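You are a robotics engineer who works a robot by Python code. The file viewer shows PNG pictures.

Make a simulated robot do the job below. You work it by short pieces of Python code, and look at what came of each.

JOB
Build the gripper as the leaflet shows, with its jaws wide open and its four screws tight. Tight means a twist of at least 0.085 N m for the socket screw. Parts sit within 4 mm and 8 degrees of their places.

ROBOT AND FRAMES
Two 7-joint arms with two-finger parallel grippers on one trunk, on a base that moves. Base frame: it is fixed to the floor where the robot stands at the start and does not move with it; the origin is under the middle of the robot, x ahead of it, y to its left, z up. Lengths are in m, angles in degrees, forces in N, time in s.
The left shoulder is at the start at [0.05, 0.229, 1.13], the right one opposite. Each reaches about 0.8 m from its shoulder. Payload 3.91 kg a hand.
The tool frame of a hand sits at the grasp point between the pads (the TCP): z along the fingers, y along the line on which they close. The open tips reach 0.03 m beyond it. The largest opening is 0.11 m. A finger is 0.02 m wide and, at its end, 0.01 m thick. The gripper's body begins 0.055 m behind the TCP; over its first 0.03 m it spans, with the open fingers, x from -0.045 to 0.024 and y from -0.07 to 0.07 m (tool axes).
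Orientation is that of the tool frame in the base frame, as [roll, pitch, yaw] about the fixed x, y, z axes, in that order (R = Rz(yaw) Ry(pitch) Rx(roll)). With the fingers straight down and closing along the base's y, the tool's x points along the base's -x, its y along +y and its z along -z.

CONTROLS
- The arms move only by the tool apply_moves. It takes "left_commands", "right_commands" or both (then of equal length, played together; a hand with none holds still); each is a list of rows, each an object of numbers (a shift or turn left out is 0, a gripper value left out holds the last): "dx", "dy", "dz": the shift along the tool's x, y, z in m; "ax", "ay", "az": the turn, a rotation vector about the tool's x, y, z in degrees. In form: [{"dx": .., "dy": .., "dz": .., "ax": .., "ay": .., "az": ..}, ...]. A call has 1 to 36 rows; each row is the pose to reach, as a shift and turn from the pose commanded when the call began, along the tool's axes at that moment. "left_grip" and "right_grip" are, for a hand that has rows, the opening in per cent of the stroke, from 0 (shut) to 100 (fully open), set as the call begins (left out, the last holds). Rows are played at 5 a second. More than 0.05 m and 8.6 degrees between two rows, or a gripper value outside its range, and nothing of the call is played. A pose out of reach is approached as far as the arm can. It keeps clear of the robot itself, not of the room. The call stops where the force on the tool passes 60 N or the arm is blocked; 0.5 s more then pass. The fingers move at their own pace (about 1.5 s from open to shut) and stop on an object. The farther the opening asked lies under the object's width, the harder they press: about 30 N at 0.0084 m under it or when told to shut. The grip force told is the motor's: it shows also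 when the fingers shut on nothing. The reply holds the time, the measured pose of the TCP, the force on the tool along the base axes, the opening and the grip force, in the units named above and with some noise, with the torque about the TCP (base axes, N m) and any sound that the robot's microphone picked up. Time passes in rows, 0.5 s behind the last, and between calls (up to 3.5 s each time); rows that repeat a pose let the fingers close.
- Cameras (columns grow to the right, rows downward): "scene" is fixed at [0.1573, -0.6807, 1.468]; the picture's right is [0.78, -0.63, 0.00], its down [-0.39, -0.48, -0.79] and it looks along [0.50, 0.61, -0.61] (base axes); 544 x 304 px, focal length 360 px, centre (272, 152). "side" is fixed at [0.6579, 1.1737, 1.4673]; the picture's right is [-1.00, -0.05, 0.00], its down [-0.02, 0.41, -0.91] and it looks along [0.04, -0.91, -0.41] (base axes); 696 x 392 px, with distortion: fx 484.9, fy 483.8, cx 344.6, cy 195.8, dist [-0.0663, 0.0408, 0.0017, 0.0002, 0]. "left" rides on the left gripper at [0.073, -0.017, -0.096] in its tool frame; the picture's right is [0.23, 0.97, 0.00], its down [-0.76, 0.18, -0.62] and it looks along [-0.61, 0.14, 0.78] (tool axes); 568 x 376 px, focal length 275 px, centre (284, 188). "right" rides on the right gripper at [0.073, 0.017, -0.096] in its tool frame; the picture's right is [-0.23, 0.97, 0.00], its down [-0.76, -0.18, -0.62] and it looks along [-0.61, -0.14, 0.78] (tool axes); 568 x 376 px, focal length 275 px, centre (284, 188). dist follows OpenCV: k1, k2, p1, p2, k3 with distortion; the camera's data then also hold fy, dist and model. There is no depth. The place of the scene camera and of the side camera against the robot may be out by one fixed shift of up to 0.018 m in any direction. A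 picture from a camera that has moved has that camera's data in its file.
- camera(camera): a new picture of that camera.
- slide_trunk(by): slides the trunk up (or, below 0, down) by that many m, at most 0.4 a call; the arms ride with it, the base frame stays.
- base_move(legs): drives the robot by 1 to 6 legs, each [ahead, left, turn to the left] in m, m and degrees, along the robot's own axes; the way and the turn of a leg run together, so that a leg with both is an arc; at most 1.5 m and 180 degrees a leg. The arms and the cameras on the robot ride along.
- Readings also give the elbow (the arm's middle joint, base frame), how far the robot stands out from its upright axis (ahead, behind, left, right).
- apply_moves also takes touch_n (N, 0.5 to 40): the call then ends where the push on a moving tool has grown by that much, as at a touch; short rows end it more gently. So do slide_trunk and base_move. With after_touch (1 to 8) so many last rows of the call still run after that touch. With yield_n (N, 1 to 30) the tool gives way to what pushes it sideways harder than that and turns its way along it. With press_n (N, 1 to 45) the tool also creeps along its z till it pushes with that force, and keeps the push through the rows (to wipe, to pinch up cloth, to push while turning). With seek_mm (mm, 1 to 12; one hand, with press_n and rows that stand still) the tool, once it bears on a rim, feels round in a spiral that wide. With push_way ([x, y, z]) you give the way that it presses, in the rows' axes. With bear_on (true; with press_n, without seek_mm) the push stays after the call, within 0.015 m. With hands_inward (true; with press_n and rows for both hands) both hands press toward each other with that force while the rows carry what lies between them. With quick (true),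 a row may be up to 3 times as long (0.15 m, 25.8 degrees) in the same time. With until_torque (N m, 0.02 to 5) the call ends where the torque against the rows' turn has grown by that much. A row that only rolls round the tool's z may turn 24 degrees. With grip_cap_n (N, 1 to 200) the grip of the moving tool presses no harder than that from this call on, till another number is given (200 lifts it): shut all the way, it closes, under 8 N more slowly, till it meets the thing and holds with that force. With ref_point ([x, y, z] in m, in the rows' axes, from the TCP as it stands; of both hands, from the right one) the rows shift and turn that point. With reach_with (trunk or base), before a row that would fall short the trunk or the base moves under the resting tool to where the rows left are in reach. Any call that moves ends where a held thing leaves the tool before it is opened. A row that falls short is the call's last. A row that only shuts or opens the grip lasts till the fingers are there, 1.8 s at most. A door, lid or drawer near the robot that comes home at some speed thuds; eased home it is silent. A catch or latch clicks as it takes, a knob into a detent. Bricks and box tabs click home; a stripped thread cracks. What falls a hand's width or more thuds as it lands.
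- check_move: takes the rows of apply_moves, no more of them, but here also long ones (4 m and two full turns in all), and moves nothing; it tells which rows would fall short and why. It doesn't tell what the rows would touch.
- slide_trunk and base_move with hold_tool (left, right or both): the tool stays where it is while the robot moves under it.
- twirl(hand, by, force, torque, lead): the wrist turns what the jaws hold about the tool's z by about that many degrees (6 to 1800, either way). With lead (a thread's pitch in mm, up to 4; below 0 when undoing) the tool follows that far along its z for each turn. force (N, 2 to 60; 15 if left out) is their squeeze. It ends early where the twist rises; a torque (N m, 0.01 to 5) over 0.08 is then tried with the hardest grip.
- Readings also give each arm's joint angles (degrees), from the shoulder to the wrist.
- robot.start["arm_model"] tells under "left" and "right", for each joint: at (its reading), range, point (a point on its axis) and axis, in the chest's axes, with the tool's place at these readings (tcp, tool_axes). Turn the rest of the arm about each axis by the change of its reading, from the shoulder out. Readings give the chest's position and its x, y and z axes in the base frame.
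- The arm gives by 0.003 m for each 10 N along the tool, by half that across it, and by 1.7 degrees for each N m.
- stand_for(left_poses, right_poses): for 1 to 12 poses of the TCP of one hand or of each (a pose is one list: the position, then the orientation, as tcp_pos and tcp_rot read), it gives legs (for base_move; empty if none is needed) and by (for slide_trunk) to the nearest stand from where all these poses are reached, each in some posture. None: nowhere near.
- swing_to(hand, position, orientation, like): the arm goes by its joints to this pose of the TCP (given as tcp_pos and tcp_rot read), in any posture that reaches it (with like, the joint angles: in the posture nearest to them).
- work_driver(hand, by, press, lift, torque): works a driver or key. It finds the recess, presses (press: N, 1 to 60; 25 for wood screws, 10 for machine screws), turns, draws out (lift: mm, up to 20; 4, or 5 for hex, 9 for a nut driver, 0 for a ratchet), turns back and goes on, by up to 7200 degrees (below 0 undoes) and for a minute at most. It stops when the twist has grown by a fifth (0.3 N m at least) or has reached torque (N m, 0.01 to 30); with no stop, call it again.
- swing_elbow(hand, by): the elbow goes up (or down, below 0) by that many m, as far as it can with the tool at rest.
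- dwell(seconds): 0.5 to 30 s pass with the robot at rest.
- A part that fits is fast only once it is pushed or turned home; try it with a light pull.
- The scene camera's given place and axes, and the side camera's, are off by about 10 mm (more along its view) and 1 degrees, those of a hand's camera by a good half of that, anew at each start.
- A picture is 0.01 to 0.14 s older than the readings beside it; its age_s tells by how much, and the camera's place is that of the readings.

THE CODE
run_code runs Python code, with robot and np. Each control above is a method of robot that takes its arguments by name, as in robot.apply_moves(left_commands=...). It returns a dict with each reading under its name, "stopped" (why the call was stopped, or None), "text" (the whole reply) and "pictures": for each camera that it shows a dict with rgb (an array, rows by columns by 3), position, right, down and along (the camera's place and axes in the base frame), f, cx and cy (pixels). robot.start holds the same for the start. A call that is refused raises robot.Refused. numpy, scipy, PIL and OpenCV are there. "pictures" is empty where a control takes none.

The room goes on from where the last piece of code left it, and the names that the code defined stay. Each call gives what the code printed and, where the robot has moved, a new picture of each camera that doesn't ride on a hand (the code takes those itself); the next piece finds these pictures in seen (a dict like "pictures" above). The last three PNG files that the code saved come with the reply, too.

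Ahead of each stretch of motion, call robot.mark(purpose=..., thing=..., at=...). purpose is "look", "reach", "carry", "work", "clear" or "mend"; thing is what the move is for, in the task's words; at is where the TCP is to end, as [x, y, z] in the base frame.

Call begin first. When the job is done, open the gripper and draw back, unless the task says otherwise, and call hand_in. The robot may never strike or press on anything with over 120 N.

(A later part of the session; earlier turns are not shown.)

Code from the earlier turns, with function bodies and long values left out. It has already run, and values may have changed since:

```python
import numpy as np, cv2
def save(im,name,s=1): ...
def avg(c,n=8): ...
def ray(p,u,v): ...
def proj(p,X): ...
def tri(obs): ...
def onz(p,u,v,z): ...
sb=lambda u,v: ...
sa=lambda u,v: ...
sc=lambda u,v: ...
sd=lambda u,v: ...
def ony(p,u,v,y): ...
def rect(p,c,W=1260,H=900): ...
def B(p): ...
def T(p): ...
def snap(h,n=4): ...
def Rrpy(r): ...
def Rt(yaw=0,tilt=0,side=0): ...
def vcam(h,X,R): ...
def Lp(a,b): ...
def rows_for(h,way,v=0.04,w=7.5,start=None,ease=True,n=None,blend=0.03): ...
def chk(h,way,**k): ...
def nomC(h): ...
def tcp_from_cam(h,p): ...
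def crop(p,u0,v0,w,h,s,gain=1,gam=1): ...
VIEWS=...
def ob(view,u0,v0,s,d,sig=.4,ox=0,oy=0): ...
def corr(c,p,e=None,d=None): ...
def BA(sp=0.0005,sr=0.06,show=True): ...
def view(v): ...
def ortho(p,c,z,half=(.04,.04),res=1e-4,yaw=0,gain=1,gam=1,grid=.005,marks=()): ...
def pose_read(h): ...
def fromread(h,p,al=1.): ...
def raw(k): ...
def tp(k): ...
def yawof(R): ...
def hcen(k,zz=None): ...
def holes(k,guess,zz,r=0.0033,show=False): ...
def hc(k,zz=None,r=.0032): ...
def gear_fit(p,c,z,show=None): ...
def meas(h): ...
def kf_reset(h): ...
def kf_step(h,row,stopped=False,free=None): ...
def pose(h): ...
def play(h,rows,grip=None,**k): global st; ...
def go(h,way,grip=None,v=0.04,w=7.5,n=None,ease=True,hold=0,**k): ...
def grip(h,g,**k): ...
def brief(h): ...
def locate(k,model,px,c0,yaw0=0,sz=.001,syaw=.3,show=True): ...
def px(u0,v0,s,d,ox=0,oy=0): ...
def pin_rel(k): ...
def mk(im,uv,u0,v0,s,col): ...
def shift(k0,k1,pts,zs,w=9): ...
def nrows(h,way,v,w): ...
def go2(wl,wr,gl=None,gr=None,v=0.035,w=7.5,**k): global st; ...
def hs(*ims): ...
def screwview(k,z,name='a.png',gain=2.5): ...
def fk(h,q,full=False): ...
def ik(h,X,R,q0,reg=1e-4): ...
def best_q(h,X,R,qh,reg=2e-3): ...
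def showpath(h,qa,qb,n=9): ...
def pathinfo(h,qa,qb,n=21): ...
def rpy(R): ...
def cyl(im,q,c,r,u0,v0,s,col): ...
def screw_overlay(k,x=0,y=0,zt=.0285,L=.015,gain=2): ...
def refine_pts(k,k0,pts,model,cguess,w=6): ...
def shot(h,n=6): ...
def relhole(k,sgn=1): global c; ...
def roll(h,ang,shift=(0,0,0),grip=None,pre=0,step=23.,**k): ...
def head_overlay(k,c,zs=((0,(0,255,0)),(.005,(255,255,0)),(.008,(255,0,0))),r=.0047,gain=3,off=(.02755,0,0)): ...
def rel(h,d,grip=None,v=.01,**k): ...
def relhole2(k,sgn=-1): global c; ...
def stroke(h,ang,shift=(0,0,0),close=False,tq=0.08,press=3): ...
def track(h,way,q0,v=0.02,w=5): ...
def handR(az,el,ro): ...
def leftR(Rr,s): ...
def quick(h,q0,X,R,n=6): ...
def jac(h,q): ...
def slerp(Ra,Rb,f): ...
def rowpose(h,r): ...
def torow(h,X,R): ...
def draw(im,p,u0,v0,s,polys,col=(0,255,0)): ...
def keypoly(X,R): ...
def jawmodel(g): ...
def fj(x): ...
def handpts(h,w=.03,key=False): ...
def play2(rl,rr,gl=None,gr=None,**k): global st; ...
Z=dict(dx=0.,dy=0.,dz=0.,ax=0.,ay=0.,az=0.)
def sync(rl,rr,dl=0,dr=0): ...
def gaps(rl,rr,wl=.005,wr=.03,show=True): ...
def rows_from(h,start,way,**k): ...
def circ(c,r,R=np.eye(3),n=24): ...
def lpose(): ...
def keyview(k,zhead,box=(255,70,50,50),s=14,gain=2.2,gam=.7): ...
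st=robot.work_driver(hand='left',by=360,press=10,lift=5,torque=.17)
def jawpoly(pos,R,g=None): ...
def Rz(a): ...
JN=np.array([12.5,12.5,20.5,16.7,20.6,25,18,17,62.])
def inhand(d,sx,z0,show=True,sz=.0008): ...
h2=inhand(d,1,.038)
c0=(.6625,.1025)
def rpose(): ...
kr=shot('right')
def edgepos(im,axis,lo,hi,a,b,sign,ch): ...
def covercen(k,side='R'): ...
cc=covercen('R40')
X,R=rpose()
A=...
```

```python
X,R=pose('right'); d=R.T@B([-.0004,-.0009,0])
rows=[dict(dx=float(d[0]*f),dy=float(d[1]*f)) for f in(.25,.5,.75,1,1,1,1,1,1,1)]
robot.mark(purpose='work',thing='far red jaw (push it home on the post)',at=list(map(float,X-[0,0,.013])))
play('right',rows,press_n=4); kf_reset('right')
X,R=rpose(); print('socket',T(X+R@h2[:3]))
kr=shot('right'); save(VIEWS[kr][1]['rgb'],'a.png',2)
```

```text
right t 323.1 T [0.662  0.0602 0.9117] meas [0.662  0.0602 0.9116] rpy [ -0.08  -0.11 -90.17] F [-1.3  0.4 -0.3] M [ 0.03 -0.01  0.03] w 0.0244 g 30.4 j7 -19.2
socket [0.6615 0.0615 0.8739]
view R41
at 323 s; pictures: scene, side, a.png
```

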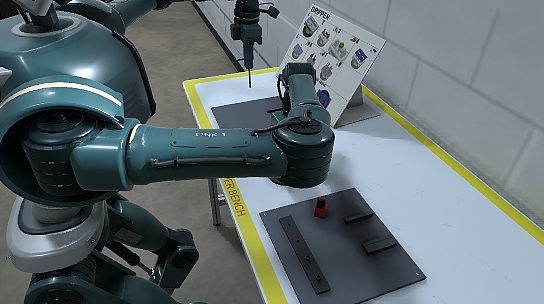

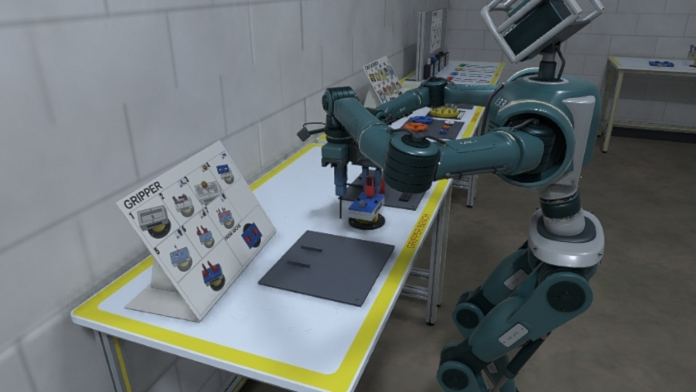

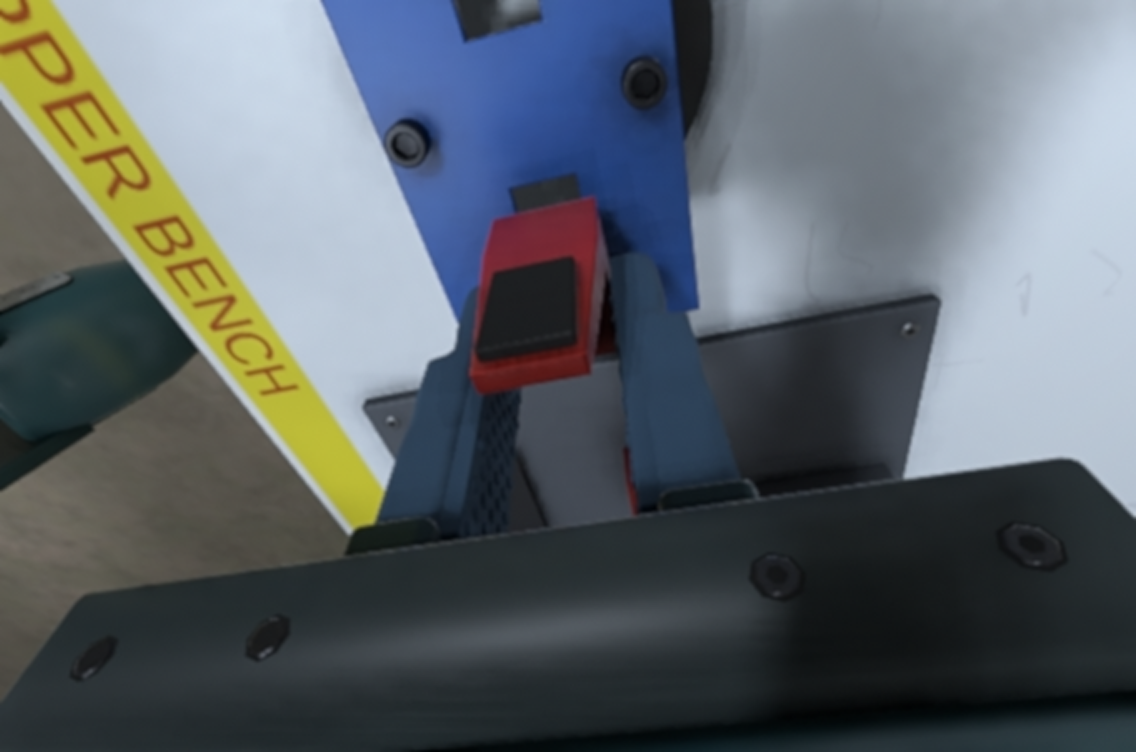

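```python
X,R=pose('right')
go('right',[(X+B([-.0002,-.0002,-.012]),R)],v=.002,touch_n=7)
X,R=rpose(); print('socket',T(X+R@h2[:3]))
kr=shot('right'); save(VIEWS[kr][1]['rgb'],'a.png',2); cc=covercen(kr); print('socket-cover',(T(X+R@h2[:3])[:2]-cc)*1e3)
```

```text
right t 324.9 T [0.6617 0.0602 0.9075] meas [0.6614 0.0603 0.9076] rpy [ -0.08  -0.11 -90.19] F [-0.3  0.3  1. ] M [-0.02  0.02  0.  ] w 0.0244 g 30.5 j7 -19.1
   ["stopped in row 6 (right hand): the force on the tool changed by as much as was asked; the commanded pose now lies on the row's line, as far along as the tool got"]
socket [0.661  0.0615 0.8698]
view R42
{'far': array([34.31, 34.17]), 'near': array([-35.62, -35.41]), 's1': np.float64(-17.84), 's2': np.float64(14.71), 's1f': np.float64(9.63), 's1n': np.float64(-9.28)}
socket-cover [ -1.2223 -39.4439]
at 325 s; pictures: scene, side, a.png
```

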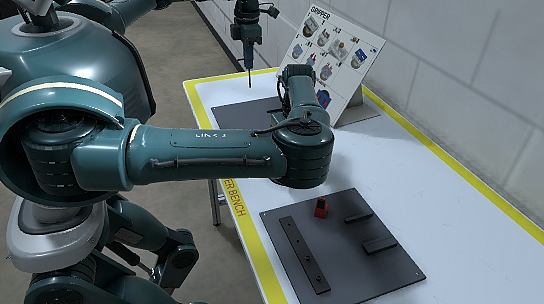

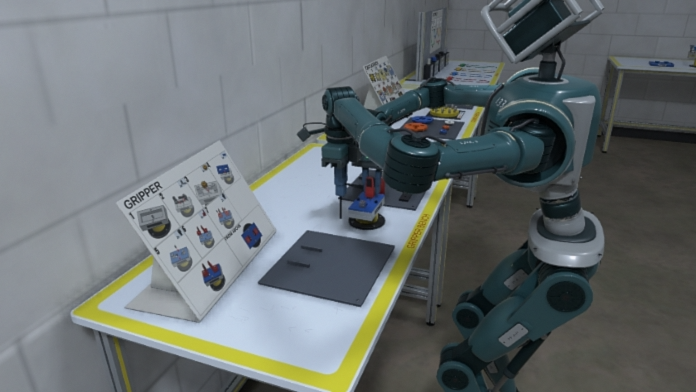

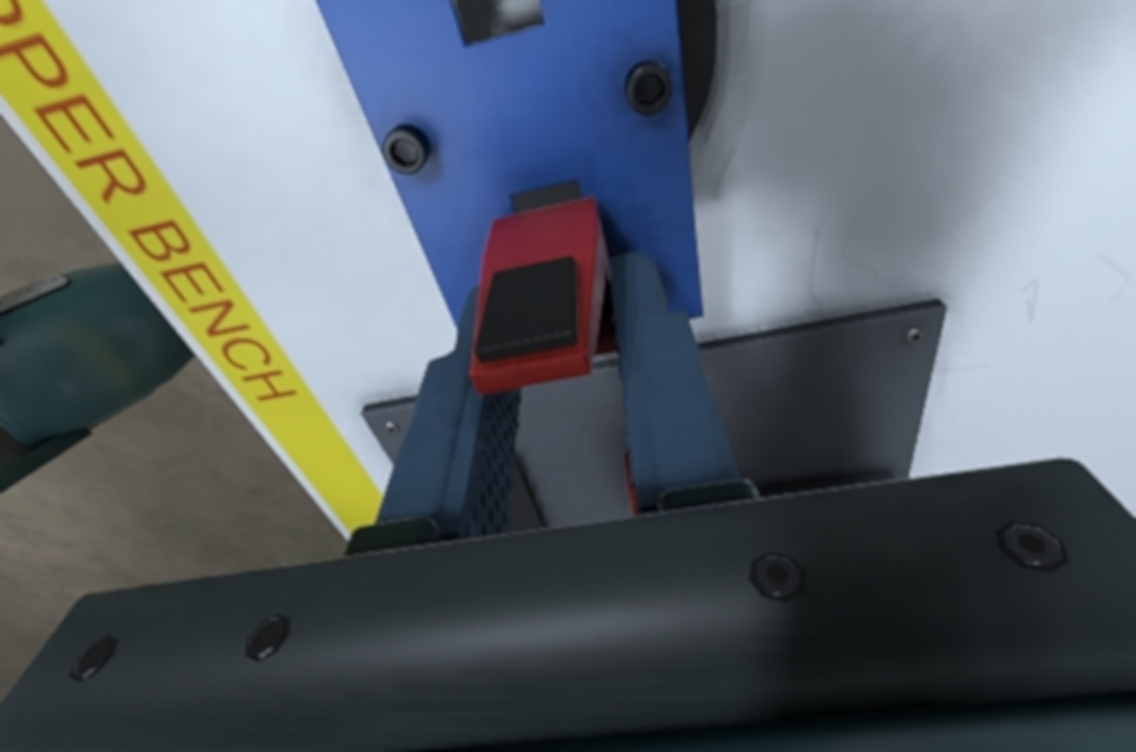

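```python
X,R=pose('right')
robot.mark(purpose='clear',thing='far red jaw',at=list(map(float,B([.662,.02,.925]))))
grip('right',42)
g1=B([.6834,-.0678,.8432]); Rg1=Rt(-131.2)
way=[(B([.662,.025,.925]),Rt(-90)),(B([.680,-.055,.915]),Rt(-124)),(g1+[0,0,.045],Rg1),(g1,Rg1)]
r=chk('right',way,v=.022)
robot.mark(purpose='reach',thing='near red jaw',at=list(map(float,g1)))
go('right',way,v=.022)
kr=shot('right'); p=raw(kr); save(VIEWS[kr][1]['rgb'],'a.png',2)
im=crop(p,230,95,110,170,5,gain=1.5); im0=im.copy()
Xm=rpose()[0]
draw(im,p,230,95,5,jawpoly(np.r_[Xm[:2],.8055],Rz(-131.2),JN)); save(np.hstack([im0,im]),'b.png')
```

```text
right t 325.4 T [0.6617 0.0602 0.9075] meas [0.6613 0.0603 0.9075] rpy [ -0.08  -0.11 -90.19] F [-0.3  0.5  0.1] M [-0.03  0.01 -0.01] w 0.0464 g 0.0 j7 -19.1
every row is in reach
right t 328.0 T [ 0.6833 -0.0677  0.8431] meas [ 0.6832 -0.0675  0.8429] rpy [  -0.04    0.07 -131.12] F [ 0.6 -0.8 -0.1] M [-0.01  0.02  0.01] w 0.0464 g 0.1 j7 6.9
view R43
at 328 s; pictures: scene, side, a.png, b.png
```

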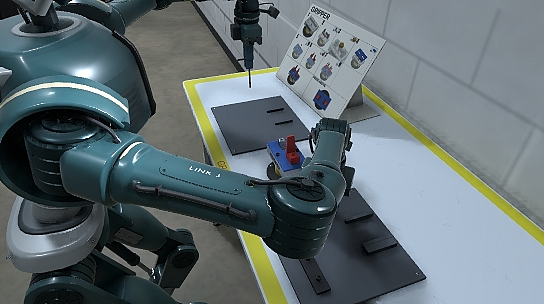

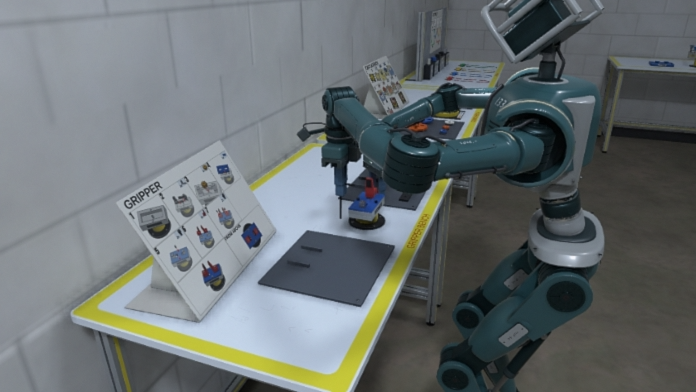

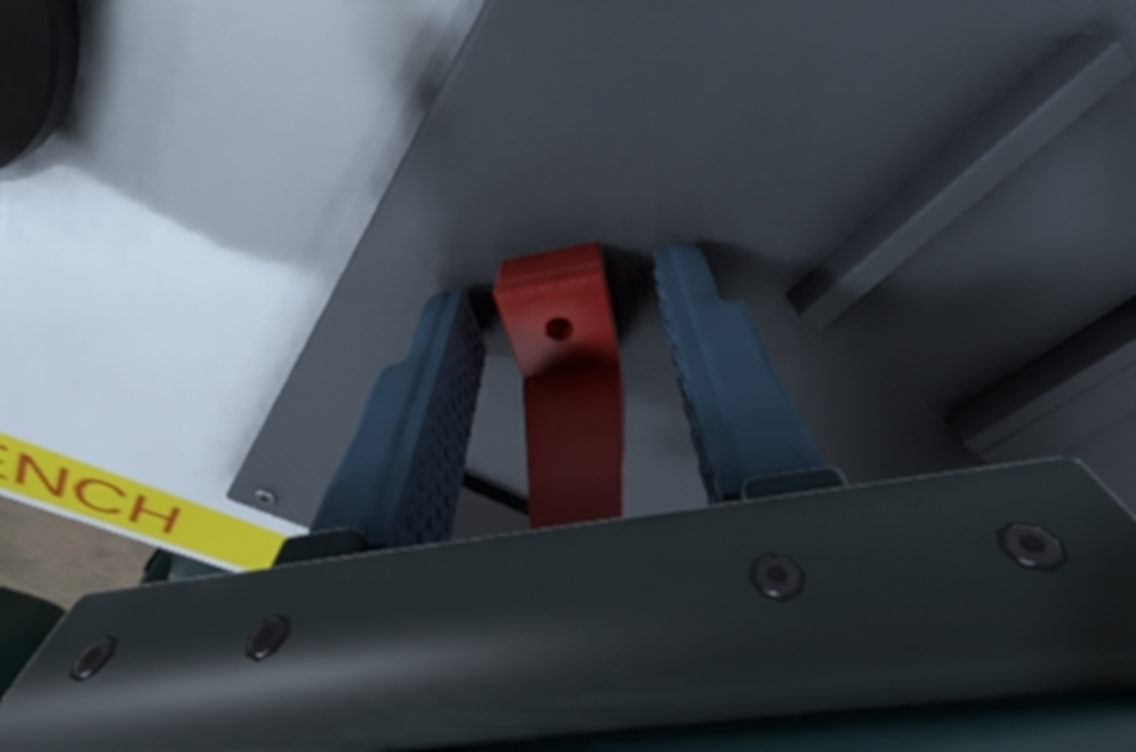

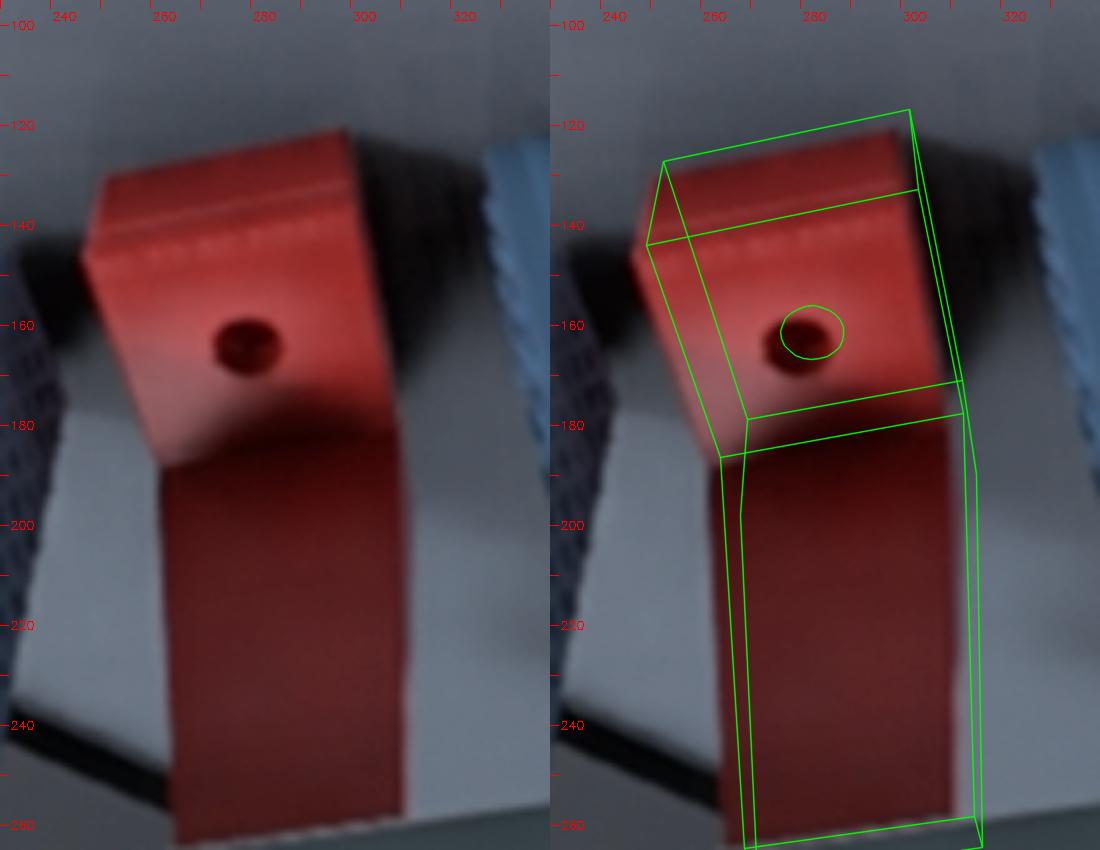

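```python
grip('right',0)
kr=shot('right'); p=raw(kr); save(crop(p,235,110,90,100,9,gain=1.7),'a.png')
print(T(meas('right')[0]))
```

```text
right t 328.7 T [ 0.6833 -0.0677  0.8431] meas [ 0.6832 -0.0677  0.8429] rpy [  -0.04    0.07 -131.12] F [-0.4 -0.9  0.7] M [ 0.01 -0.02  0.  ] w 0.0241 g 29.6 j7 6.9
view R44
[ 0.6832 -0.0677  0.8429]
at 329 s; pictures: scene, side, a.png
```

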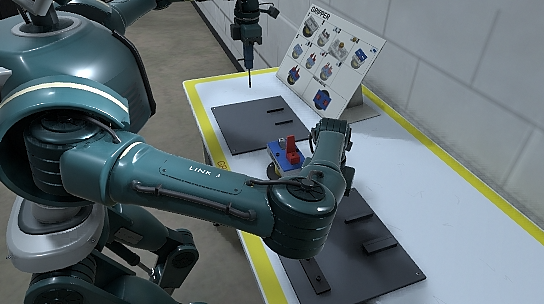

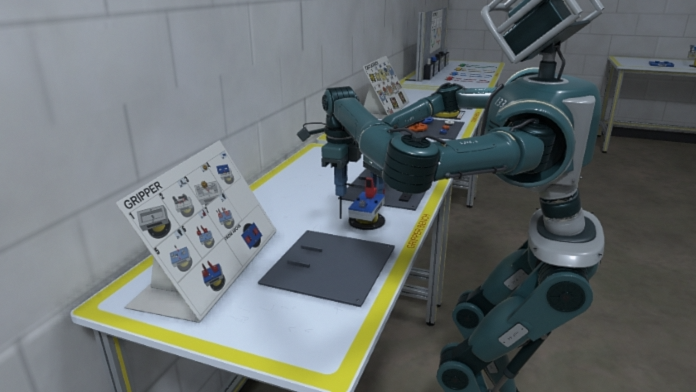

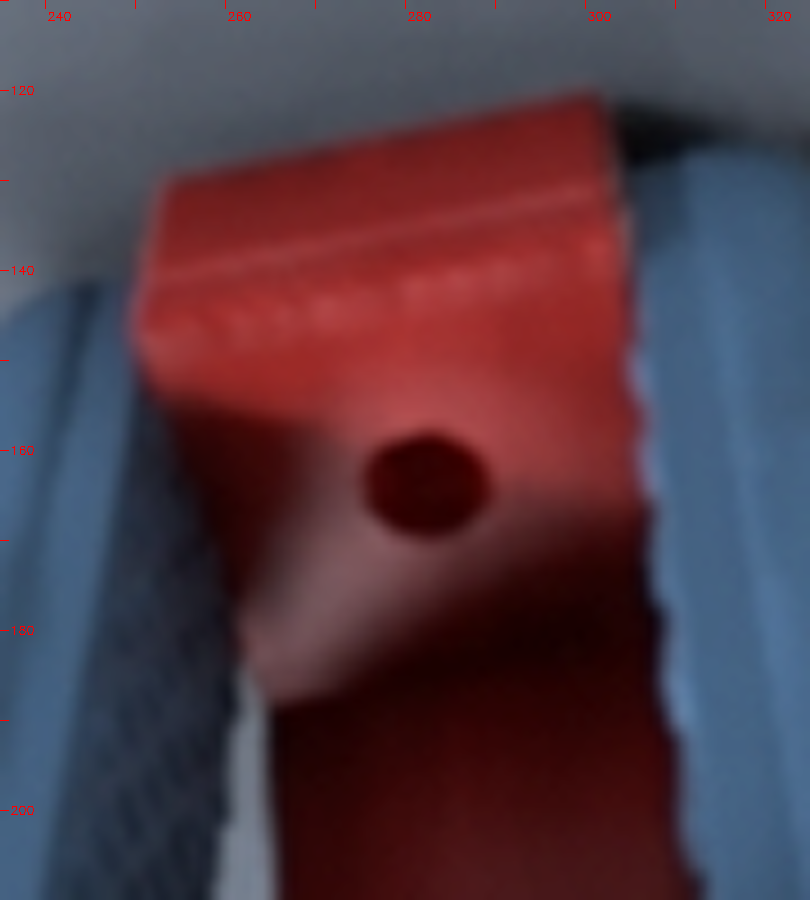

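```python
d=px(235,110,9,{'bo+':(602,88),'bo-':(163,180),'to-':(130,338),'to+':(628,236),'h':(426,484),'k-':(272,708)})
h1=inhand(d,-1,.0375,sz=.0005)
pL=np.array([.6615,.1012+.0408,.8806]); Rp=Rt(-90)
hov=B(pL+[0,0,.006])-Rp@h1[:3]
X,R=pose('right')
# over the first jaw's top (0.932): the held jaw's underside stays above 0.945
way=[(X+[0,0,.06],R),(B([.672,-.02,.985]),Rt(-110)),(B([.664,.06,.99]),Rt(-92)),(B([.662,.135,.985]),Rp),(hov+[0,0,.03],Rp),(hov,Rp)]
rr=rows_for('right',way,v=.028); rl,rr=sync([Z],rr); gaps(rl,rr,wr=.025,show=False)
for r in rr:
    x,R_=rowpose('right',r); print(T(x+R_@h1[:3]).round(3),end=' ')
```

```text
[-0.0015 -0.0001  0.0374  0.1607] {'bo+': [0.1, -0.1], 'bo-': [0.1, 0.0], 'to-': [0.6, -0.5], 'to+': [-0.8, -0.1], 'h': [0.6, 0.5], 'k-': [-0.6, 0.1]}
[0.308 0.301 0.29  0.267 0.245 0.226 0.199 0.17  0.142 0.116 0.089 0.063 0.053 0.053 0.058]
every row is in reach
[ 0.682 -0.069  0.819] [ 0.682 -0.069  0.846] [ 0.681 -0.065  0.871] [ 0.678 -0.052  0.894] [ 0.675 -0.039  0.917] [ 0.672 -0.026  0.94 ] [ 0.67  -0.004  0.949] [0.667 0.023 0.95 ] [0.665 0.049 0.952] [0.663 0.076 0.951] [0.663 0.102 0.95 ] [0.662 0.129 0.948] [0.662 0.139 0.926] [0.661 0.142 0.9  ] [0.661 0.142 0.887]
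at 329 s; pictures: scene, side
```

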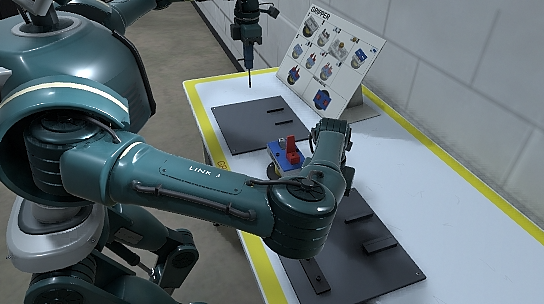

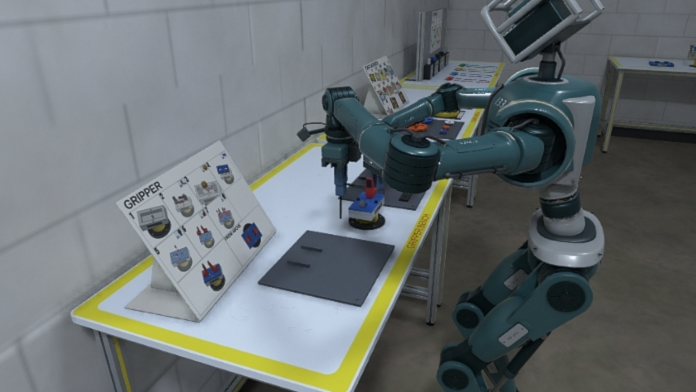

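```python
robot.mark(purpose='carry',thing='near red jaw onto the left-hand post',at=list(map(float,hov-[0,0,.017])))
play('right',rr)
kr=shot('right'); save(VIEWS[kr][1]['rgb'],'a.png',2)
save(ortho(raw(kr),c0,.8637,half=(.042,.068),res=1.2e-4,gain=1.7,gam=.8),'b.png')
X,R=rpose(); print('socket',T(X+R@h1[:3]))
```

```text
right t 332.1 T [0.6613 0.1429 0.9238] meas [0.661  0.1422 0.9236] rpy [ -0.01  -0.05 -90.01] F [-0.  -0.3 -0.7] M [ 0.03 -0.01  0.  ] w 0.024 g 30.0 j7 -16.9
view R45
socket [0.661  0.1408 0.8863]
at 332 s; pictures: scene, side, a.png, b.png
```

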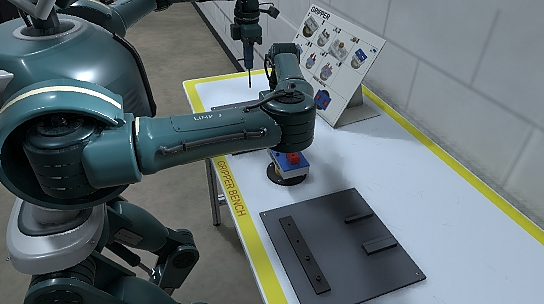

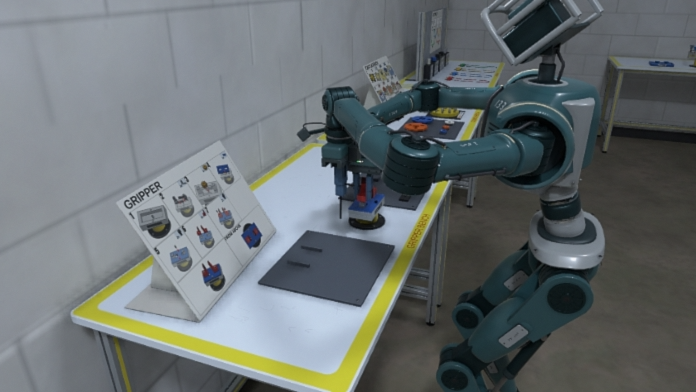

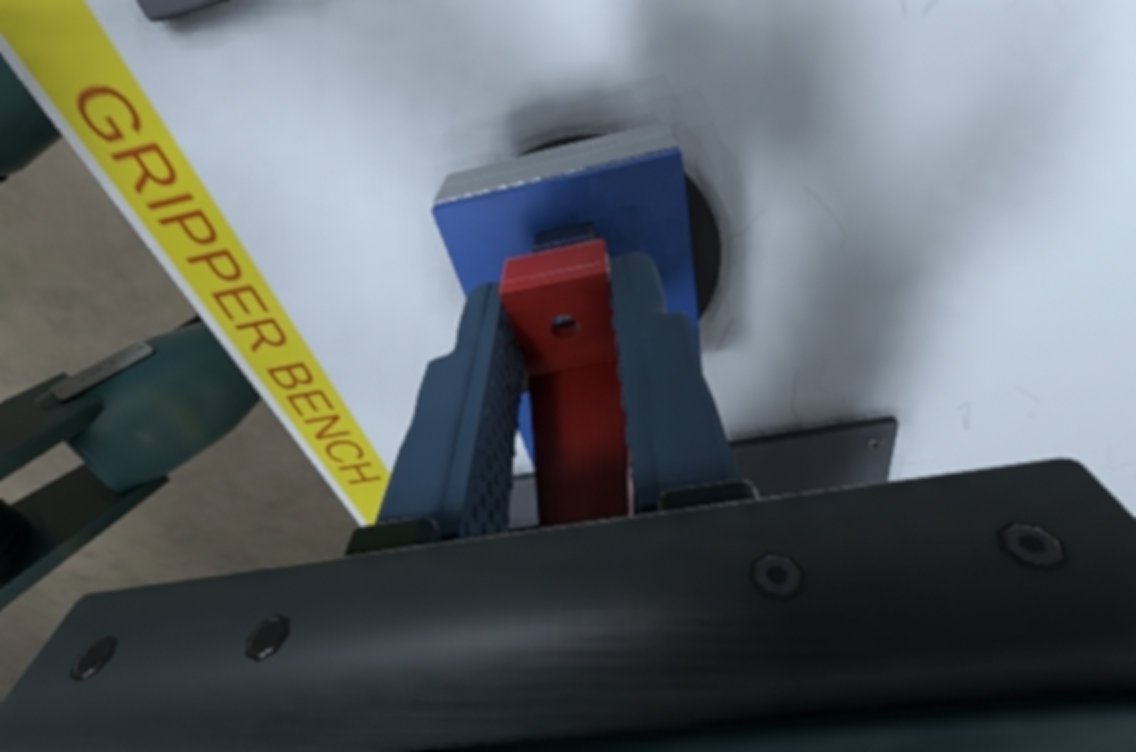

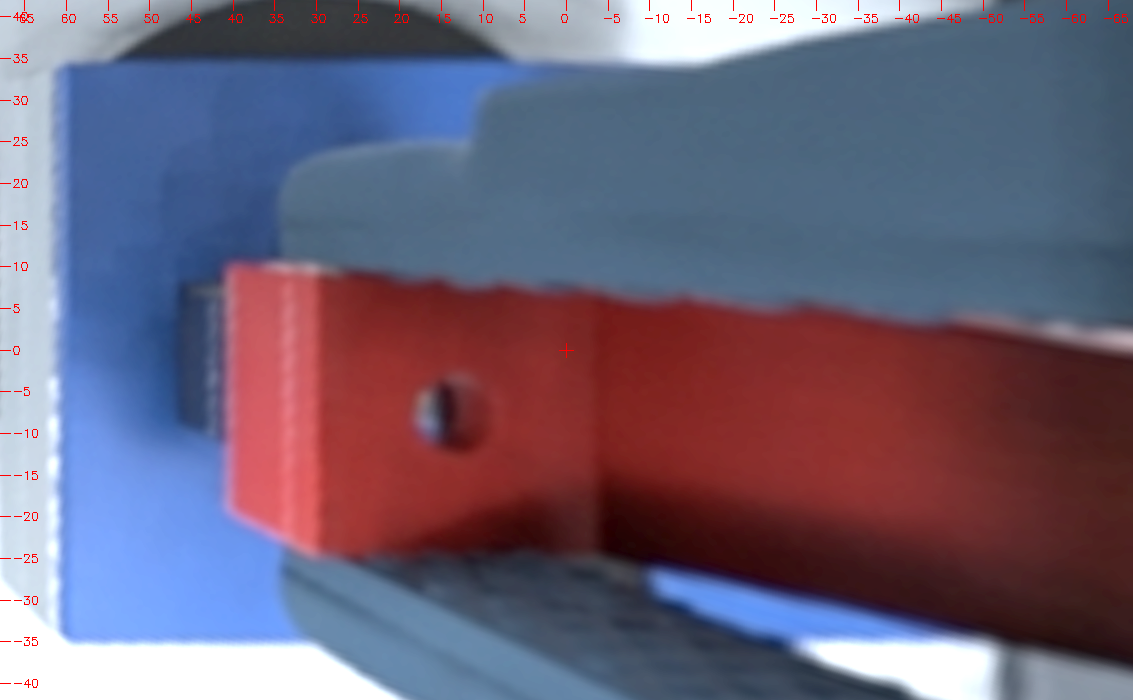

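```python
X,R=pose('right')
go('right',[(X+B([.0005,.0005,-.003]),R),(X+B([.0005,.0005,-.021]),R)],v=.0025,touch_n=5)
X,R=rpose(); print('socket',T(X+R@h1[:3]))
def covercenL(k):
    im=ortho(raw(k),c0,.8637,half=(.042,.068),res=1.2e-4,gain=1,grid=0); H,W=im.shape[:2]
    blue=lambda I:-I[...,0]; bl=lambda I:I[...,2]-I[...,0]
    U=lambda y:(H/2-y)*.12; V=lambda x:(W/2-x)*.12
    far=U(edgepos(im,0,160,400,35,90,1,bl)); near=U(edgepos(im,0,90,250,615,670,-1,bl)); end=V(edgepos(im,1,150,600,40,100,1,bl))
    print(far,near,end); return np.array(c0)+np.array([(far+near)/2,end-62.1])*1e-3
print('before',covercenL('R45'))
kr=shot('right'); cc=covercenL(kr); print('socket-cover',(T(X+R@h1[:3])[:2]-cc)*1e3); save(VIEWS[kr][1]['rgb'],'a.png',2)
```

```text
right t 333.8 T [0.6623 0.1438 0.918 ] meas [0.6631 0.1444 0.9181] rpy [ -0.02  -0.07 -90.03] F [ 0.3 -0.1  0.9] M [-0.   -0.03  0.01] w 0.024 g 30.2 j7 -17.2
   ["stopped in row 6 (right hand): the force on the tool changed by as much as was asked; the commanded pose now lies on the row's line, as far along as the tool got"]
socket [0.6628 0.1427 0.8807]
34.89382651121531 -35.17760342318012 61.03232237539767
before [0.6624 0.1014]
view R46
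35.60635011259659 -34.93119768073927 62.11088508557457
socket-cover [-0.0236 40.1697]
at 334 s; pictures: scene, side, a.png
```

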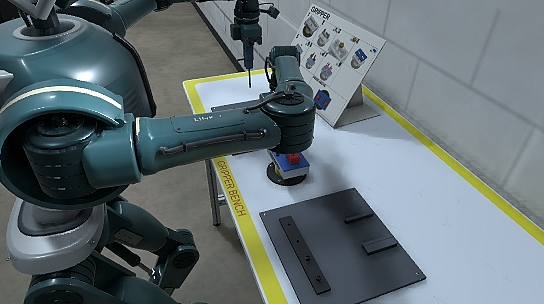

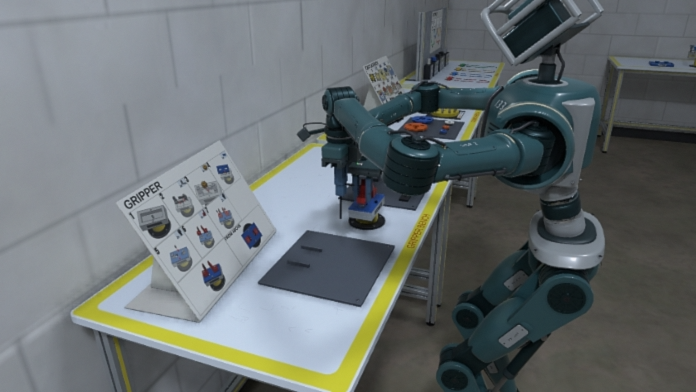

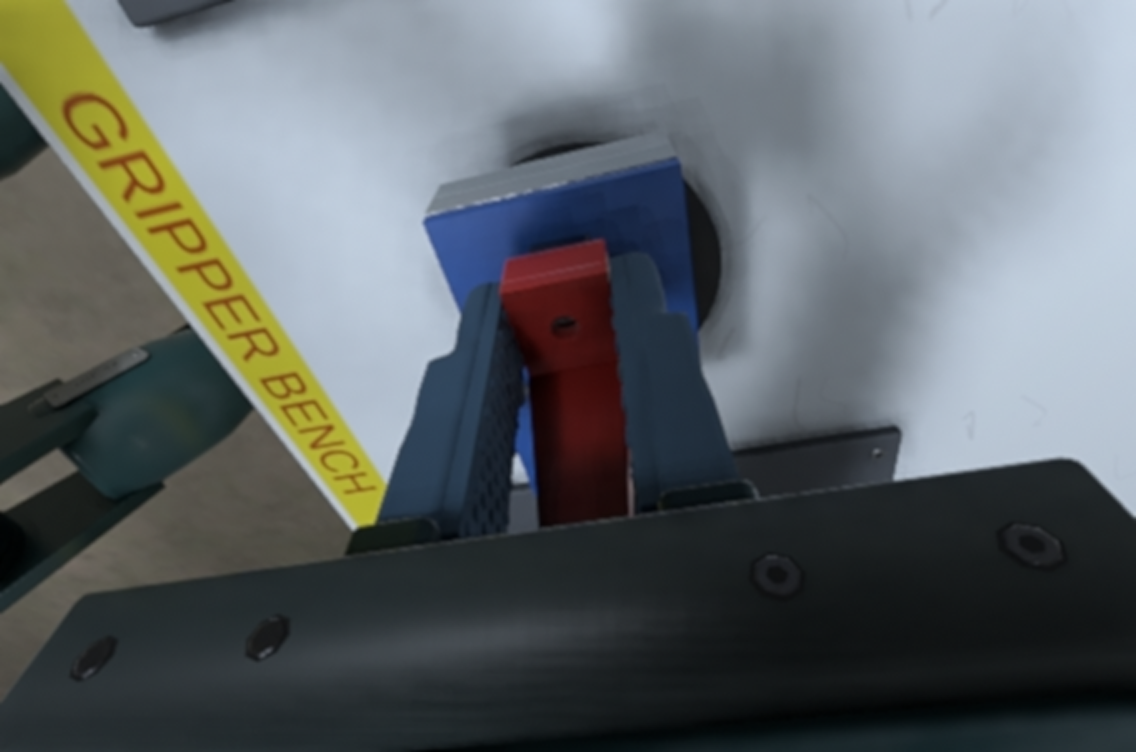

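```python
X,R=pose('right'); d=R.T@B([-.0008,0,0])
rows=[dict(dx=float(d[0]*f),dy=float(d[1]*f)) for f in(.25,.5,.75,1,1,1,1,1,1,1,1,1)]
robot.mark(purpose='work',thing='near red jaw (push it home on the post)',at=list(map(float,X-[0,0,.011])))
play('right',rows,press_n=5); kf_reset('right')
X,R=rpose(); print('socket',T(X+R@h1[:3]))
kr=shot('right'); cc=covercenL(kr); print('socket-cover',(T(X+R@h1[:3])[:2]-cc)*1e3); save(VIEWS[kr][1]['rgb'],'a.png',2)
```

```text
right t 336.4 T [0.6614 0.1425 0.9066] meas [0.6614 0.1424 0.9065] rpy [  0.03  -0.04 -90.11] F [-0.1 -2.3  6.5] M [0.01 0.07 0.03] w 0.024 g 29.9 j7 -17.1
socket [0.6613 0.1409 0.8691]
view R47
34.974149097145165 -35.0709622457055 61.6776147092927
socket-cover [-1.1024 38.8094]
at 336 s; pictures: scene, side, a.png
```

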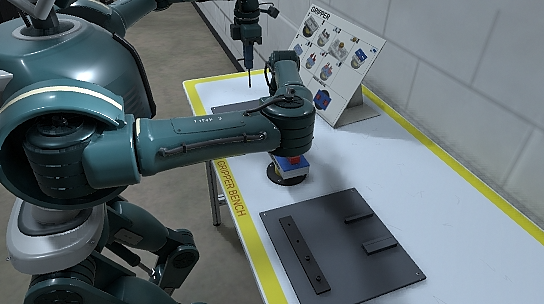

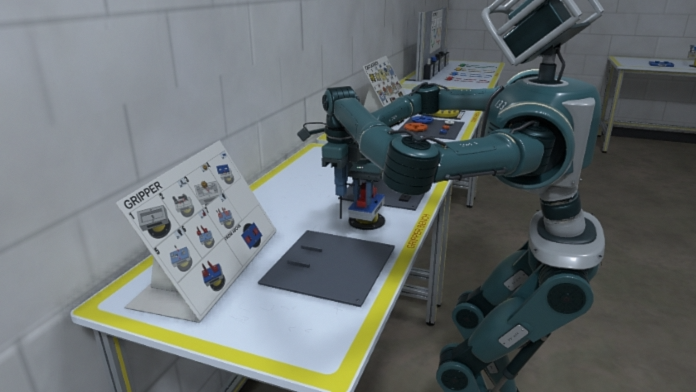

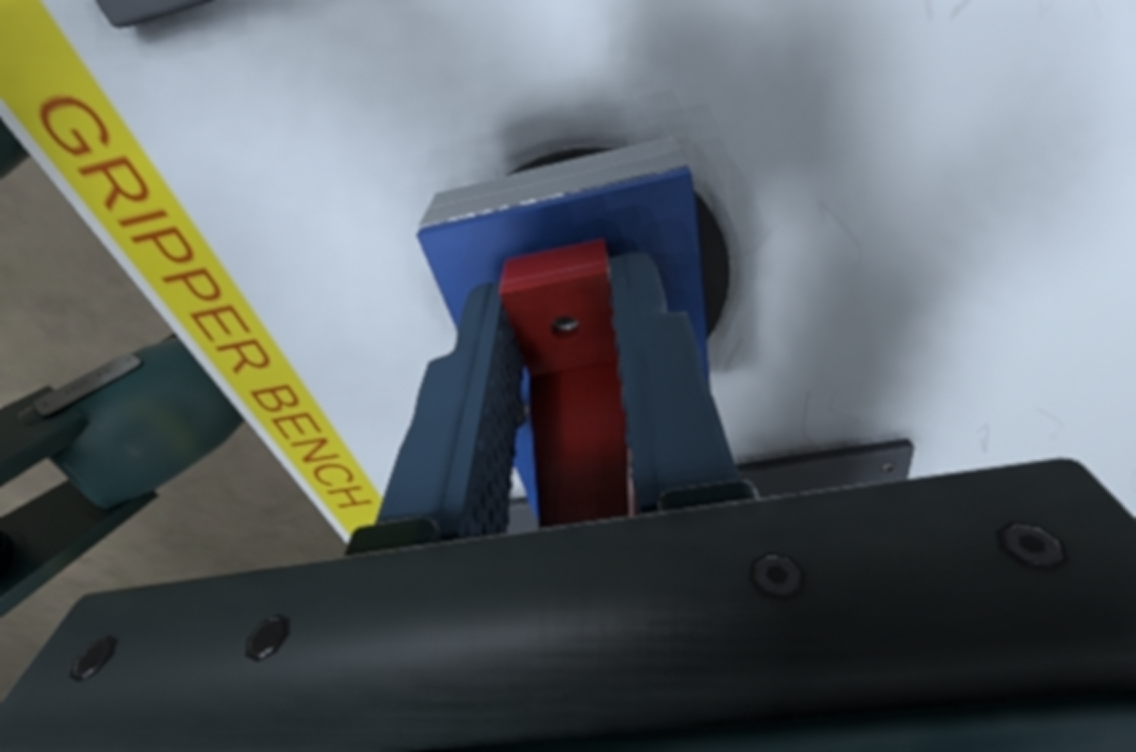

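```python
def headxy(k,u,v,z=.821): return T(onz(raw(k),u,v,z))
print(headxy('R30',159/2,518/2),headxy('R31',162/2,521/2),headxy('R29',236/2,401/2),headxy('R29',300/2,484/2),headxy('R35',333/2,293/2),headxy('R36',216/2,393/2))
X,R=pose('right')
robot.mark(purpose='clear',thing='near red jaw',at=list(map(float,X+[0,0,.07])))
grip('right',30)
s3=np.array([.593,-.182])
way=[(X+[0,0,.05],R),(B([.658,.125,.982]),Rt(-90)),(B([.645,.04,.982]),Rt(-90)),(B([.597,-.165,.905]),Rt(-90)),(B([s3[0],s3[1]+.002,.868]),Rt(-90))]
r=chk('right',way,v=.032)
robot.mark(purpose='reach',thing='third screw',at=list(map(float,B([s3[0],s3[1]+.002,.8493]))))
go('right',way,v=.032)
kr=shot('right'); save(VIEWS[kr][1]['rgb'],'a.png',2)
save(ortho(raw(kr),s3,.821,half=(.02,.02),res=6e-5,gain=2.5,gam=.8),'b.png')
```

```text
[ 0.5956 -0.1815  0.821 ] [ 0.596  -0.1825  0.821 ] [ 0.5944 -0.1813  0.821 ] [ 0.5935 -0.2318  0.821 ] [ 0.5923 -0.1841  0.821 ] [ 0.593  -0.1835  0.821 ]
right t 337.4 T [0.6614 0.1424 0.9065] meas [0.6614 0.1425 0.9066] rpy [  0.03  -0.04 -90.11] F [ 0.4  0.4 -0.1] M [ 0.01 -0.02  0.03] w 0.0333 g 0.1 j7 -17.1
every row is in reach
right t 340.8 T [ 0.5933 -0.1802  0.8666] meas [ 0.5934 -0.1804  0.8659] rpy [ -0.01  -0.04 -90.01] F [-0.8 -0.9 -0.9] M [ 0.03  0.02 -0.03] w 0.0333 g 0.0 j7 -37.0
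view R48
at 341 s; pictures: scene, side, a.png, b.png
```

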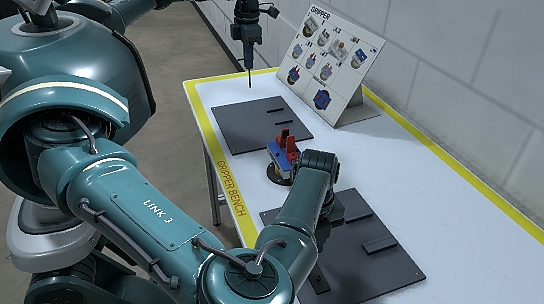

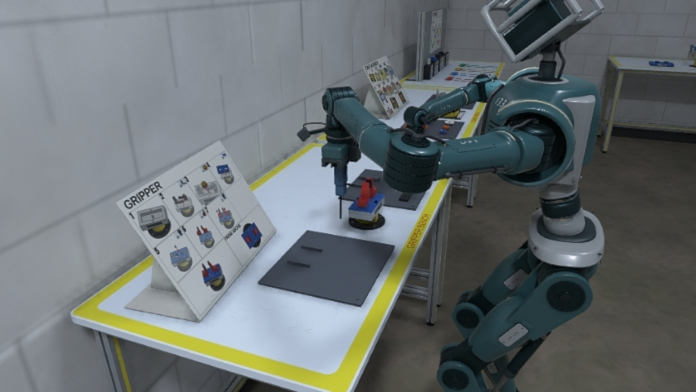

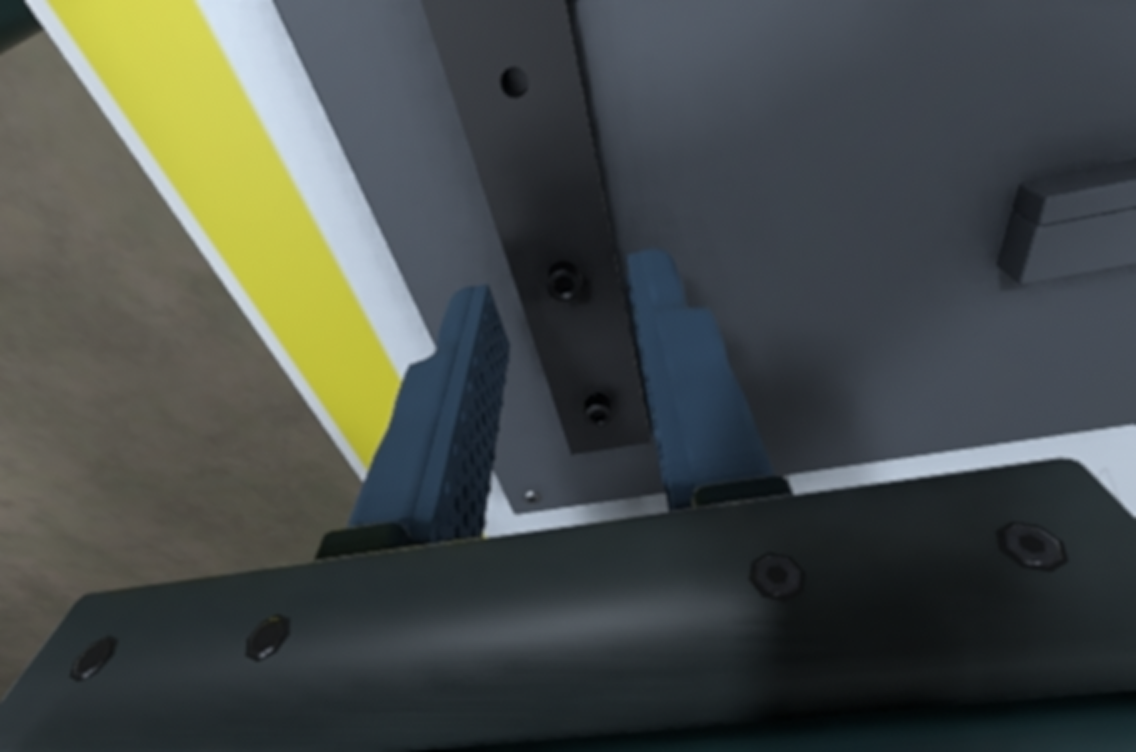

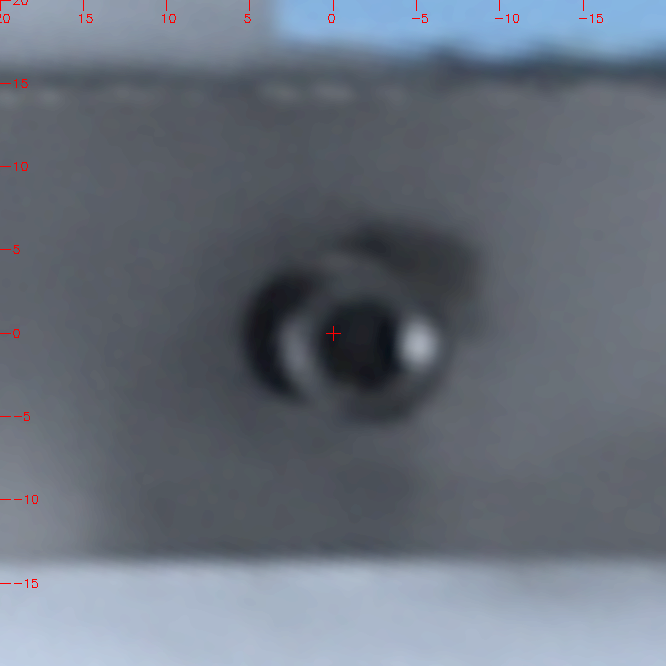

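```python
go('right',[(B([.5926,-.1812,.8496]),Rt(-90))],v=.007,grip=21)
kr=shot('right'); print(T(rpose()[0]))
save(ortho(raw(kr),s3,.821,half=(.02,.02),res=6e-5,gain=2.5,gam=.8,marks=[T(rpose()[0])]),'b.png')
```

```text
right t 341.9 T [ 0.593  -0.1816  0.8491] meas [ 0.5936 -0.182   0.8485] rpy [ -0.01  -0.07 -90.  ] F [-0.4  0.2 -0.6] M [-0.01  0.01  0.03] w 0.0235 g 0.1 j7 -37.1
view R49
[ 0.5934 -0.1819  0.8487]
at 342 s; pictures: scene, side, b.png
```

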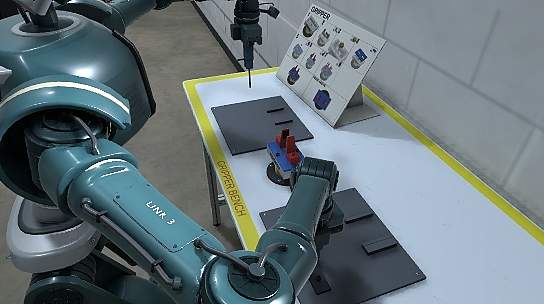

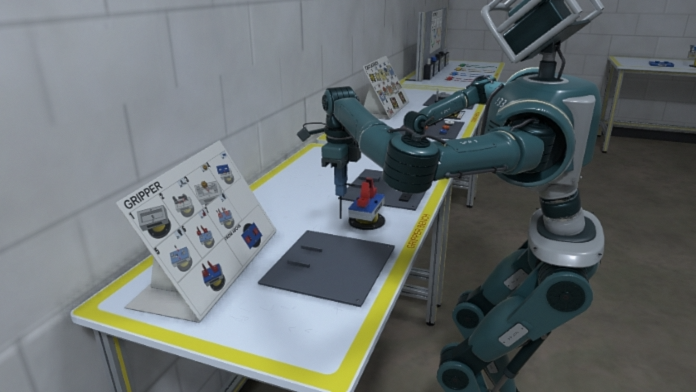

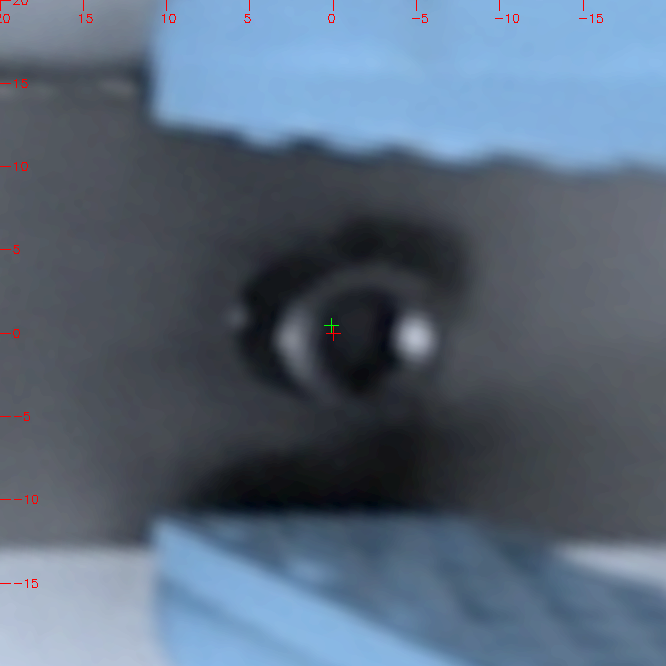

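```python
grip('right',0)
if st['right_width']>.007:
    X,R=pose('right'); sx=-.0018
    hL=np.array([.6615,.1412,.8866]); hov=B(hL+[0,-sx,.0437+.006])
    way=[(X+[0,0,.03],R),(B([.60,-.08,.93]),Rt(-90)),(B([.612,.12,.95]),Rt(-90)),(B([.625,.153,.948]),Rt(-90)),(B([.655,.150,.943]),Rt(-90)),(hov,Rt(-90))]
    rr=[torow('right',X+[0,0,.008],R),torow('right',X+[0,0,.025],R)]+rows_from('right',(X+[0,0,.025],R),way[1:3],v=.036,ease=False)+[torow('right',*w) for w in way[3:]]
    print(robot.check_move(right_commands=rr)['text'])
    robot.mark(purpose='carry',thing='third screw into the left jaw',at=list(map(float,hov-[0,0,.012])))
    play('right',rr)
    kr=shot('right'); save(VIEWS[kr][1]['rgb'],'a.png',2); save(np.hstack([crop(VIEWS[kr][1],255,110,55,60,12,gain=2)]),'b.png')
```

```text
right t 342.7 T [ 0.593  -0.1816  0.8491] meas [ 0.5931 -0.1821  0.8482] rpy [ -0.01  -0.07 -90.  ] F [ 0.5  0.3 -0.3] M [0.02 0.01 0.01] w 0.0087 g 29.9 j7 -37.2
every row is in reach
right t 345.9 T [0.6604 0.1433 0.9368] meas [0.6597 0.1436 0.9372] rpy [ -0.    0.1 -89.9] F [-0.7 -0.2  0. ] M [ 0.03 -0.02  0.03] w 0.0087 g 29.8 j7 -17.1
view R50
at 346 s; pictures: scene, side, a.png, b.png
```

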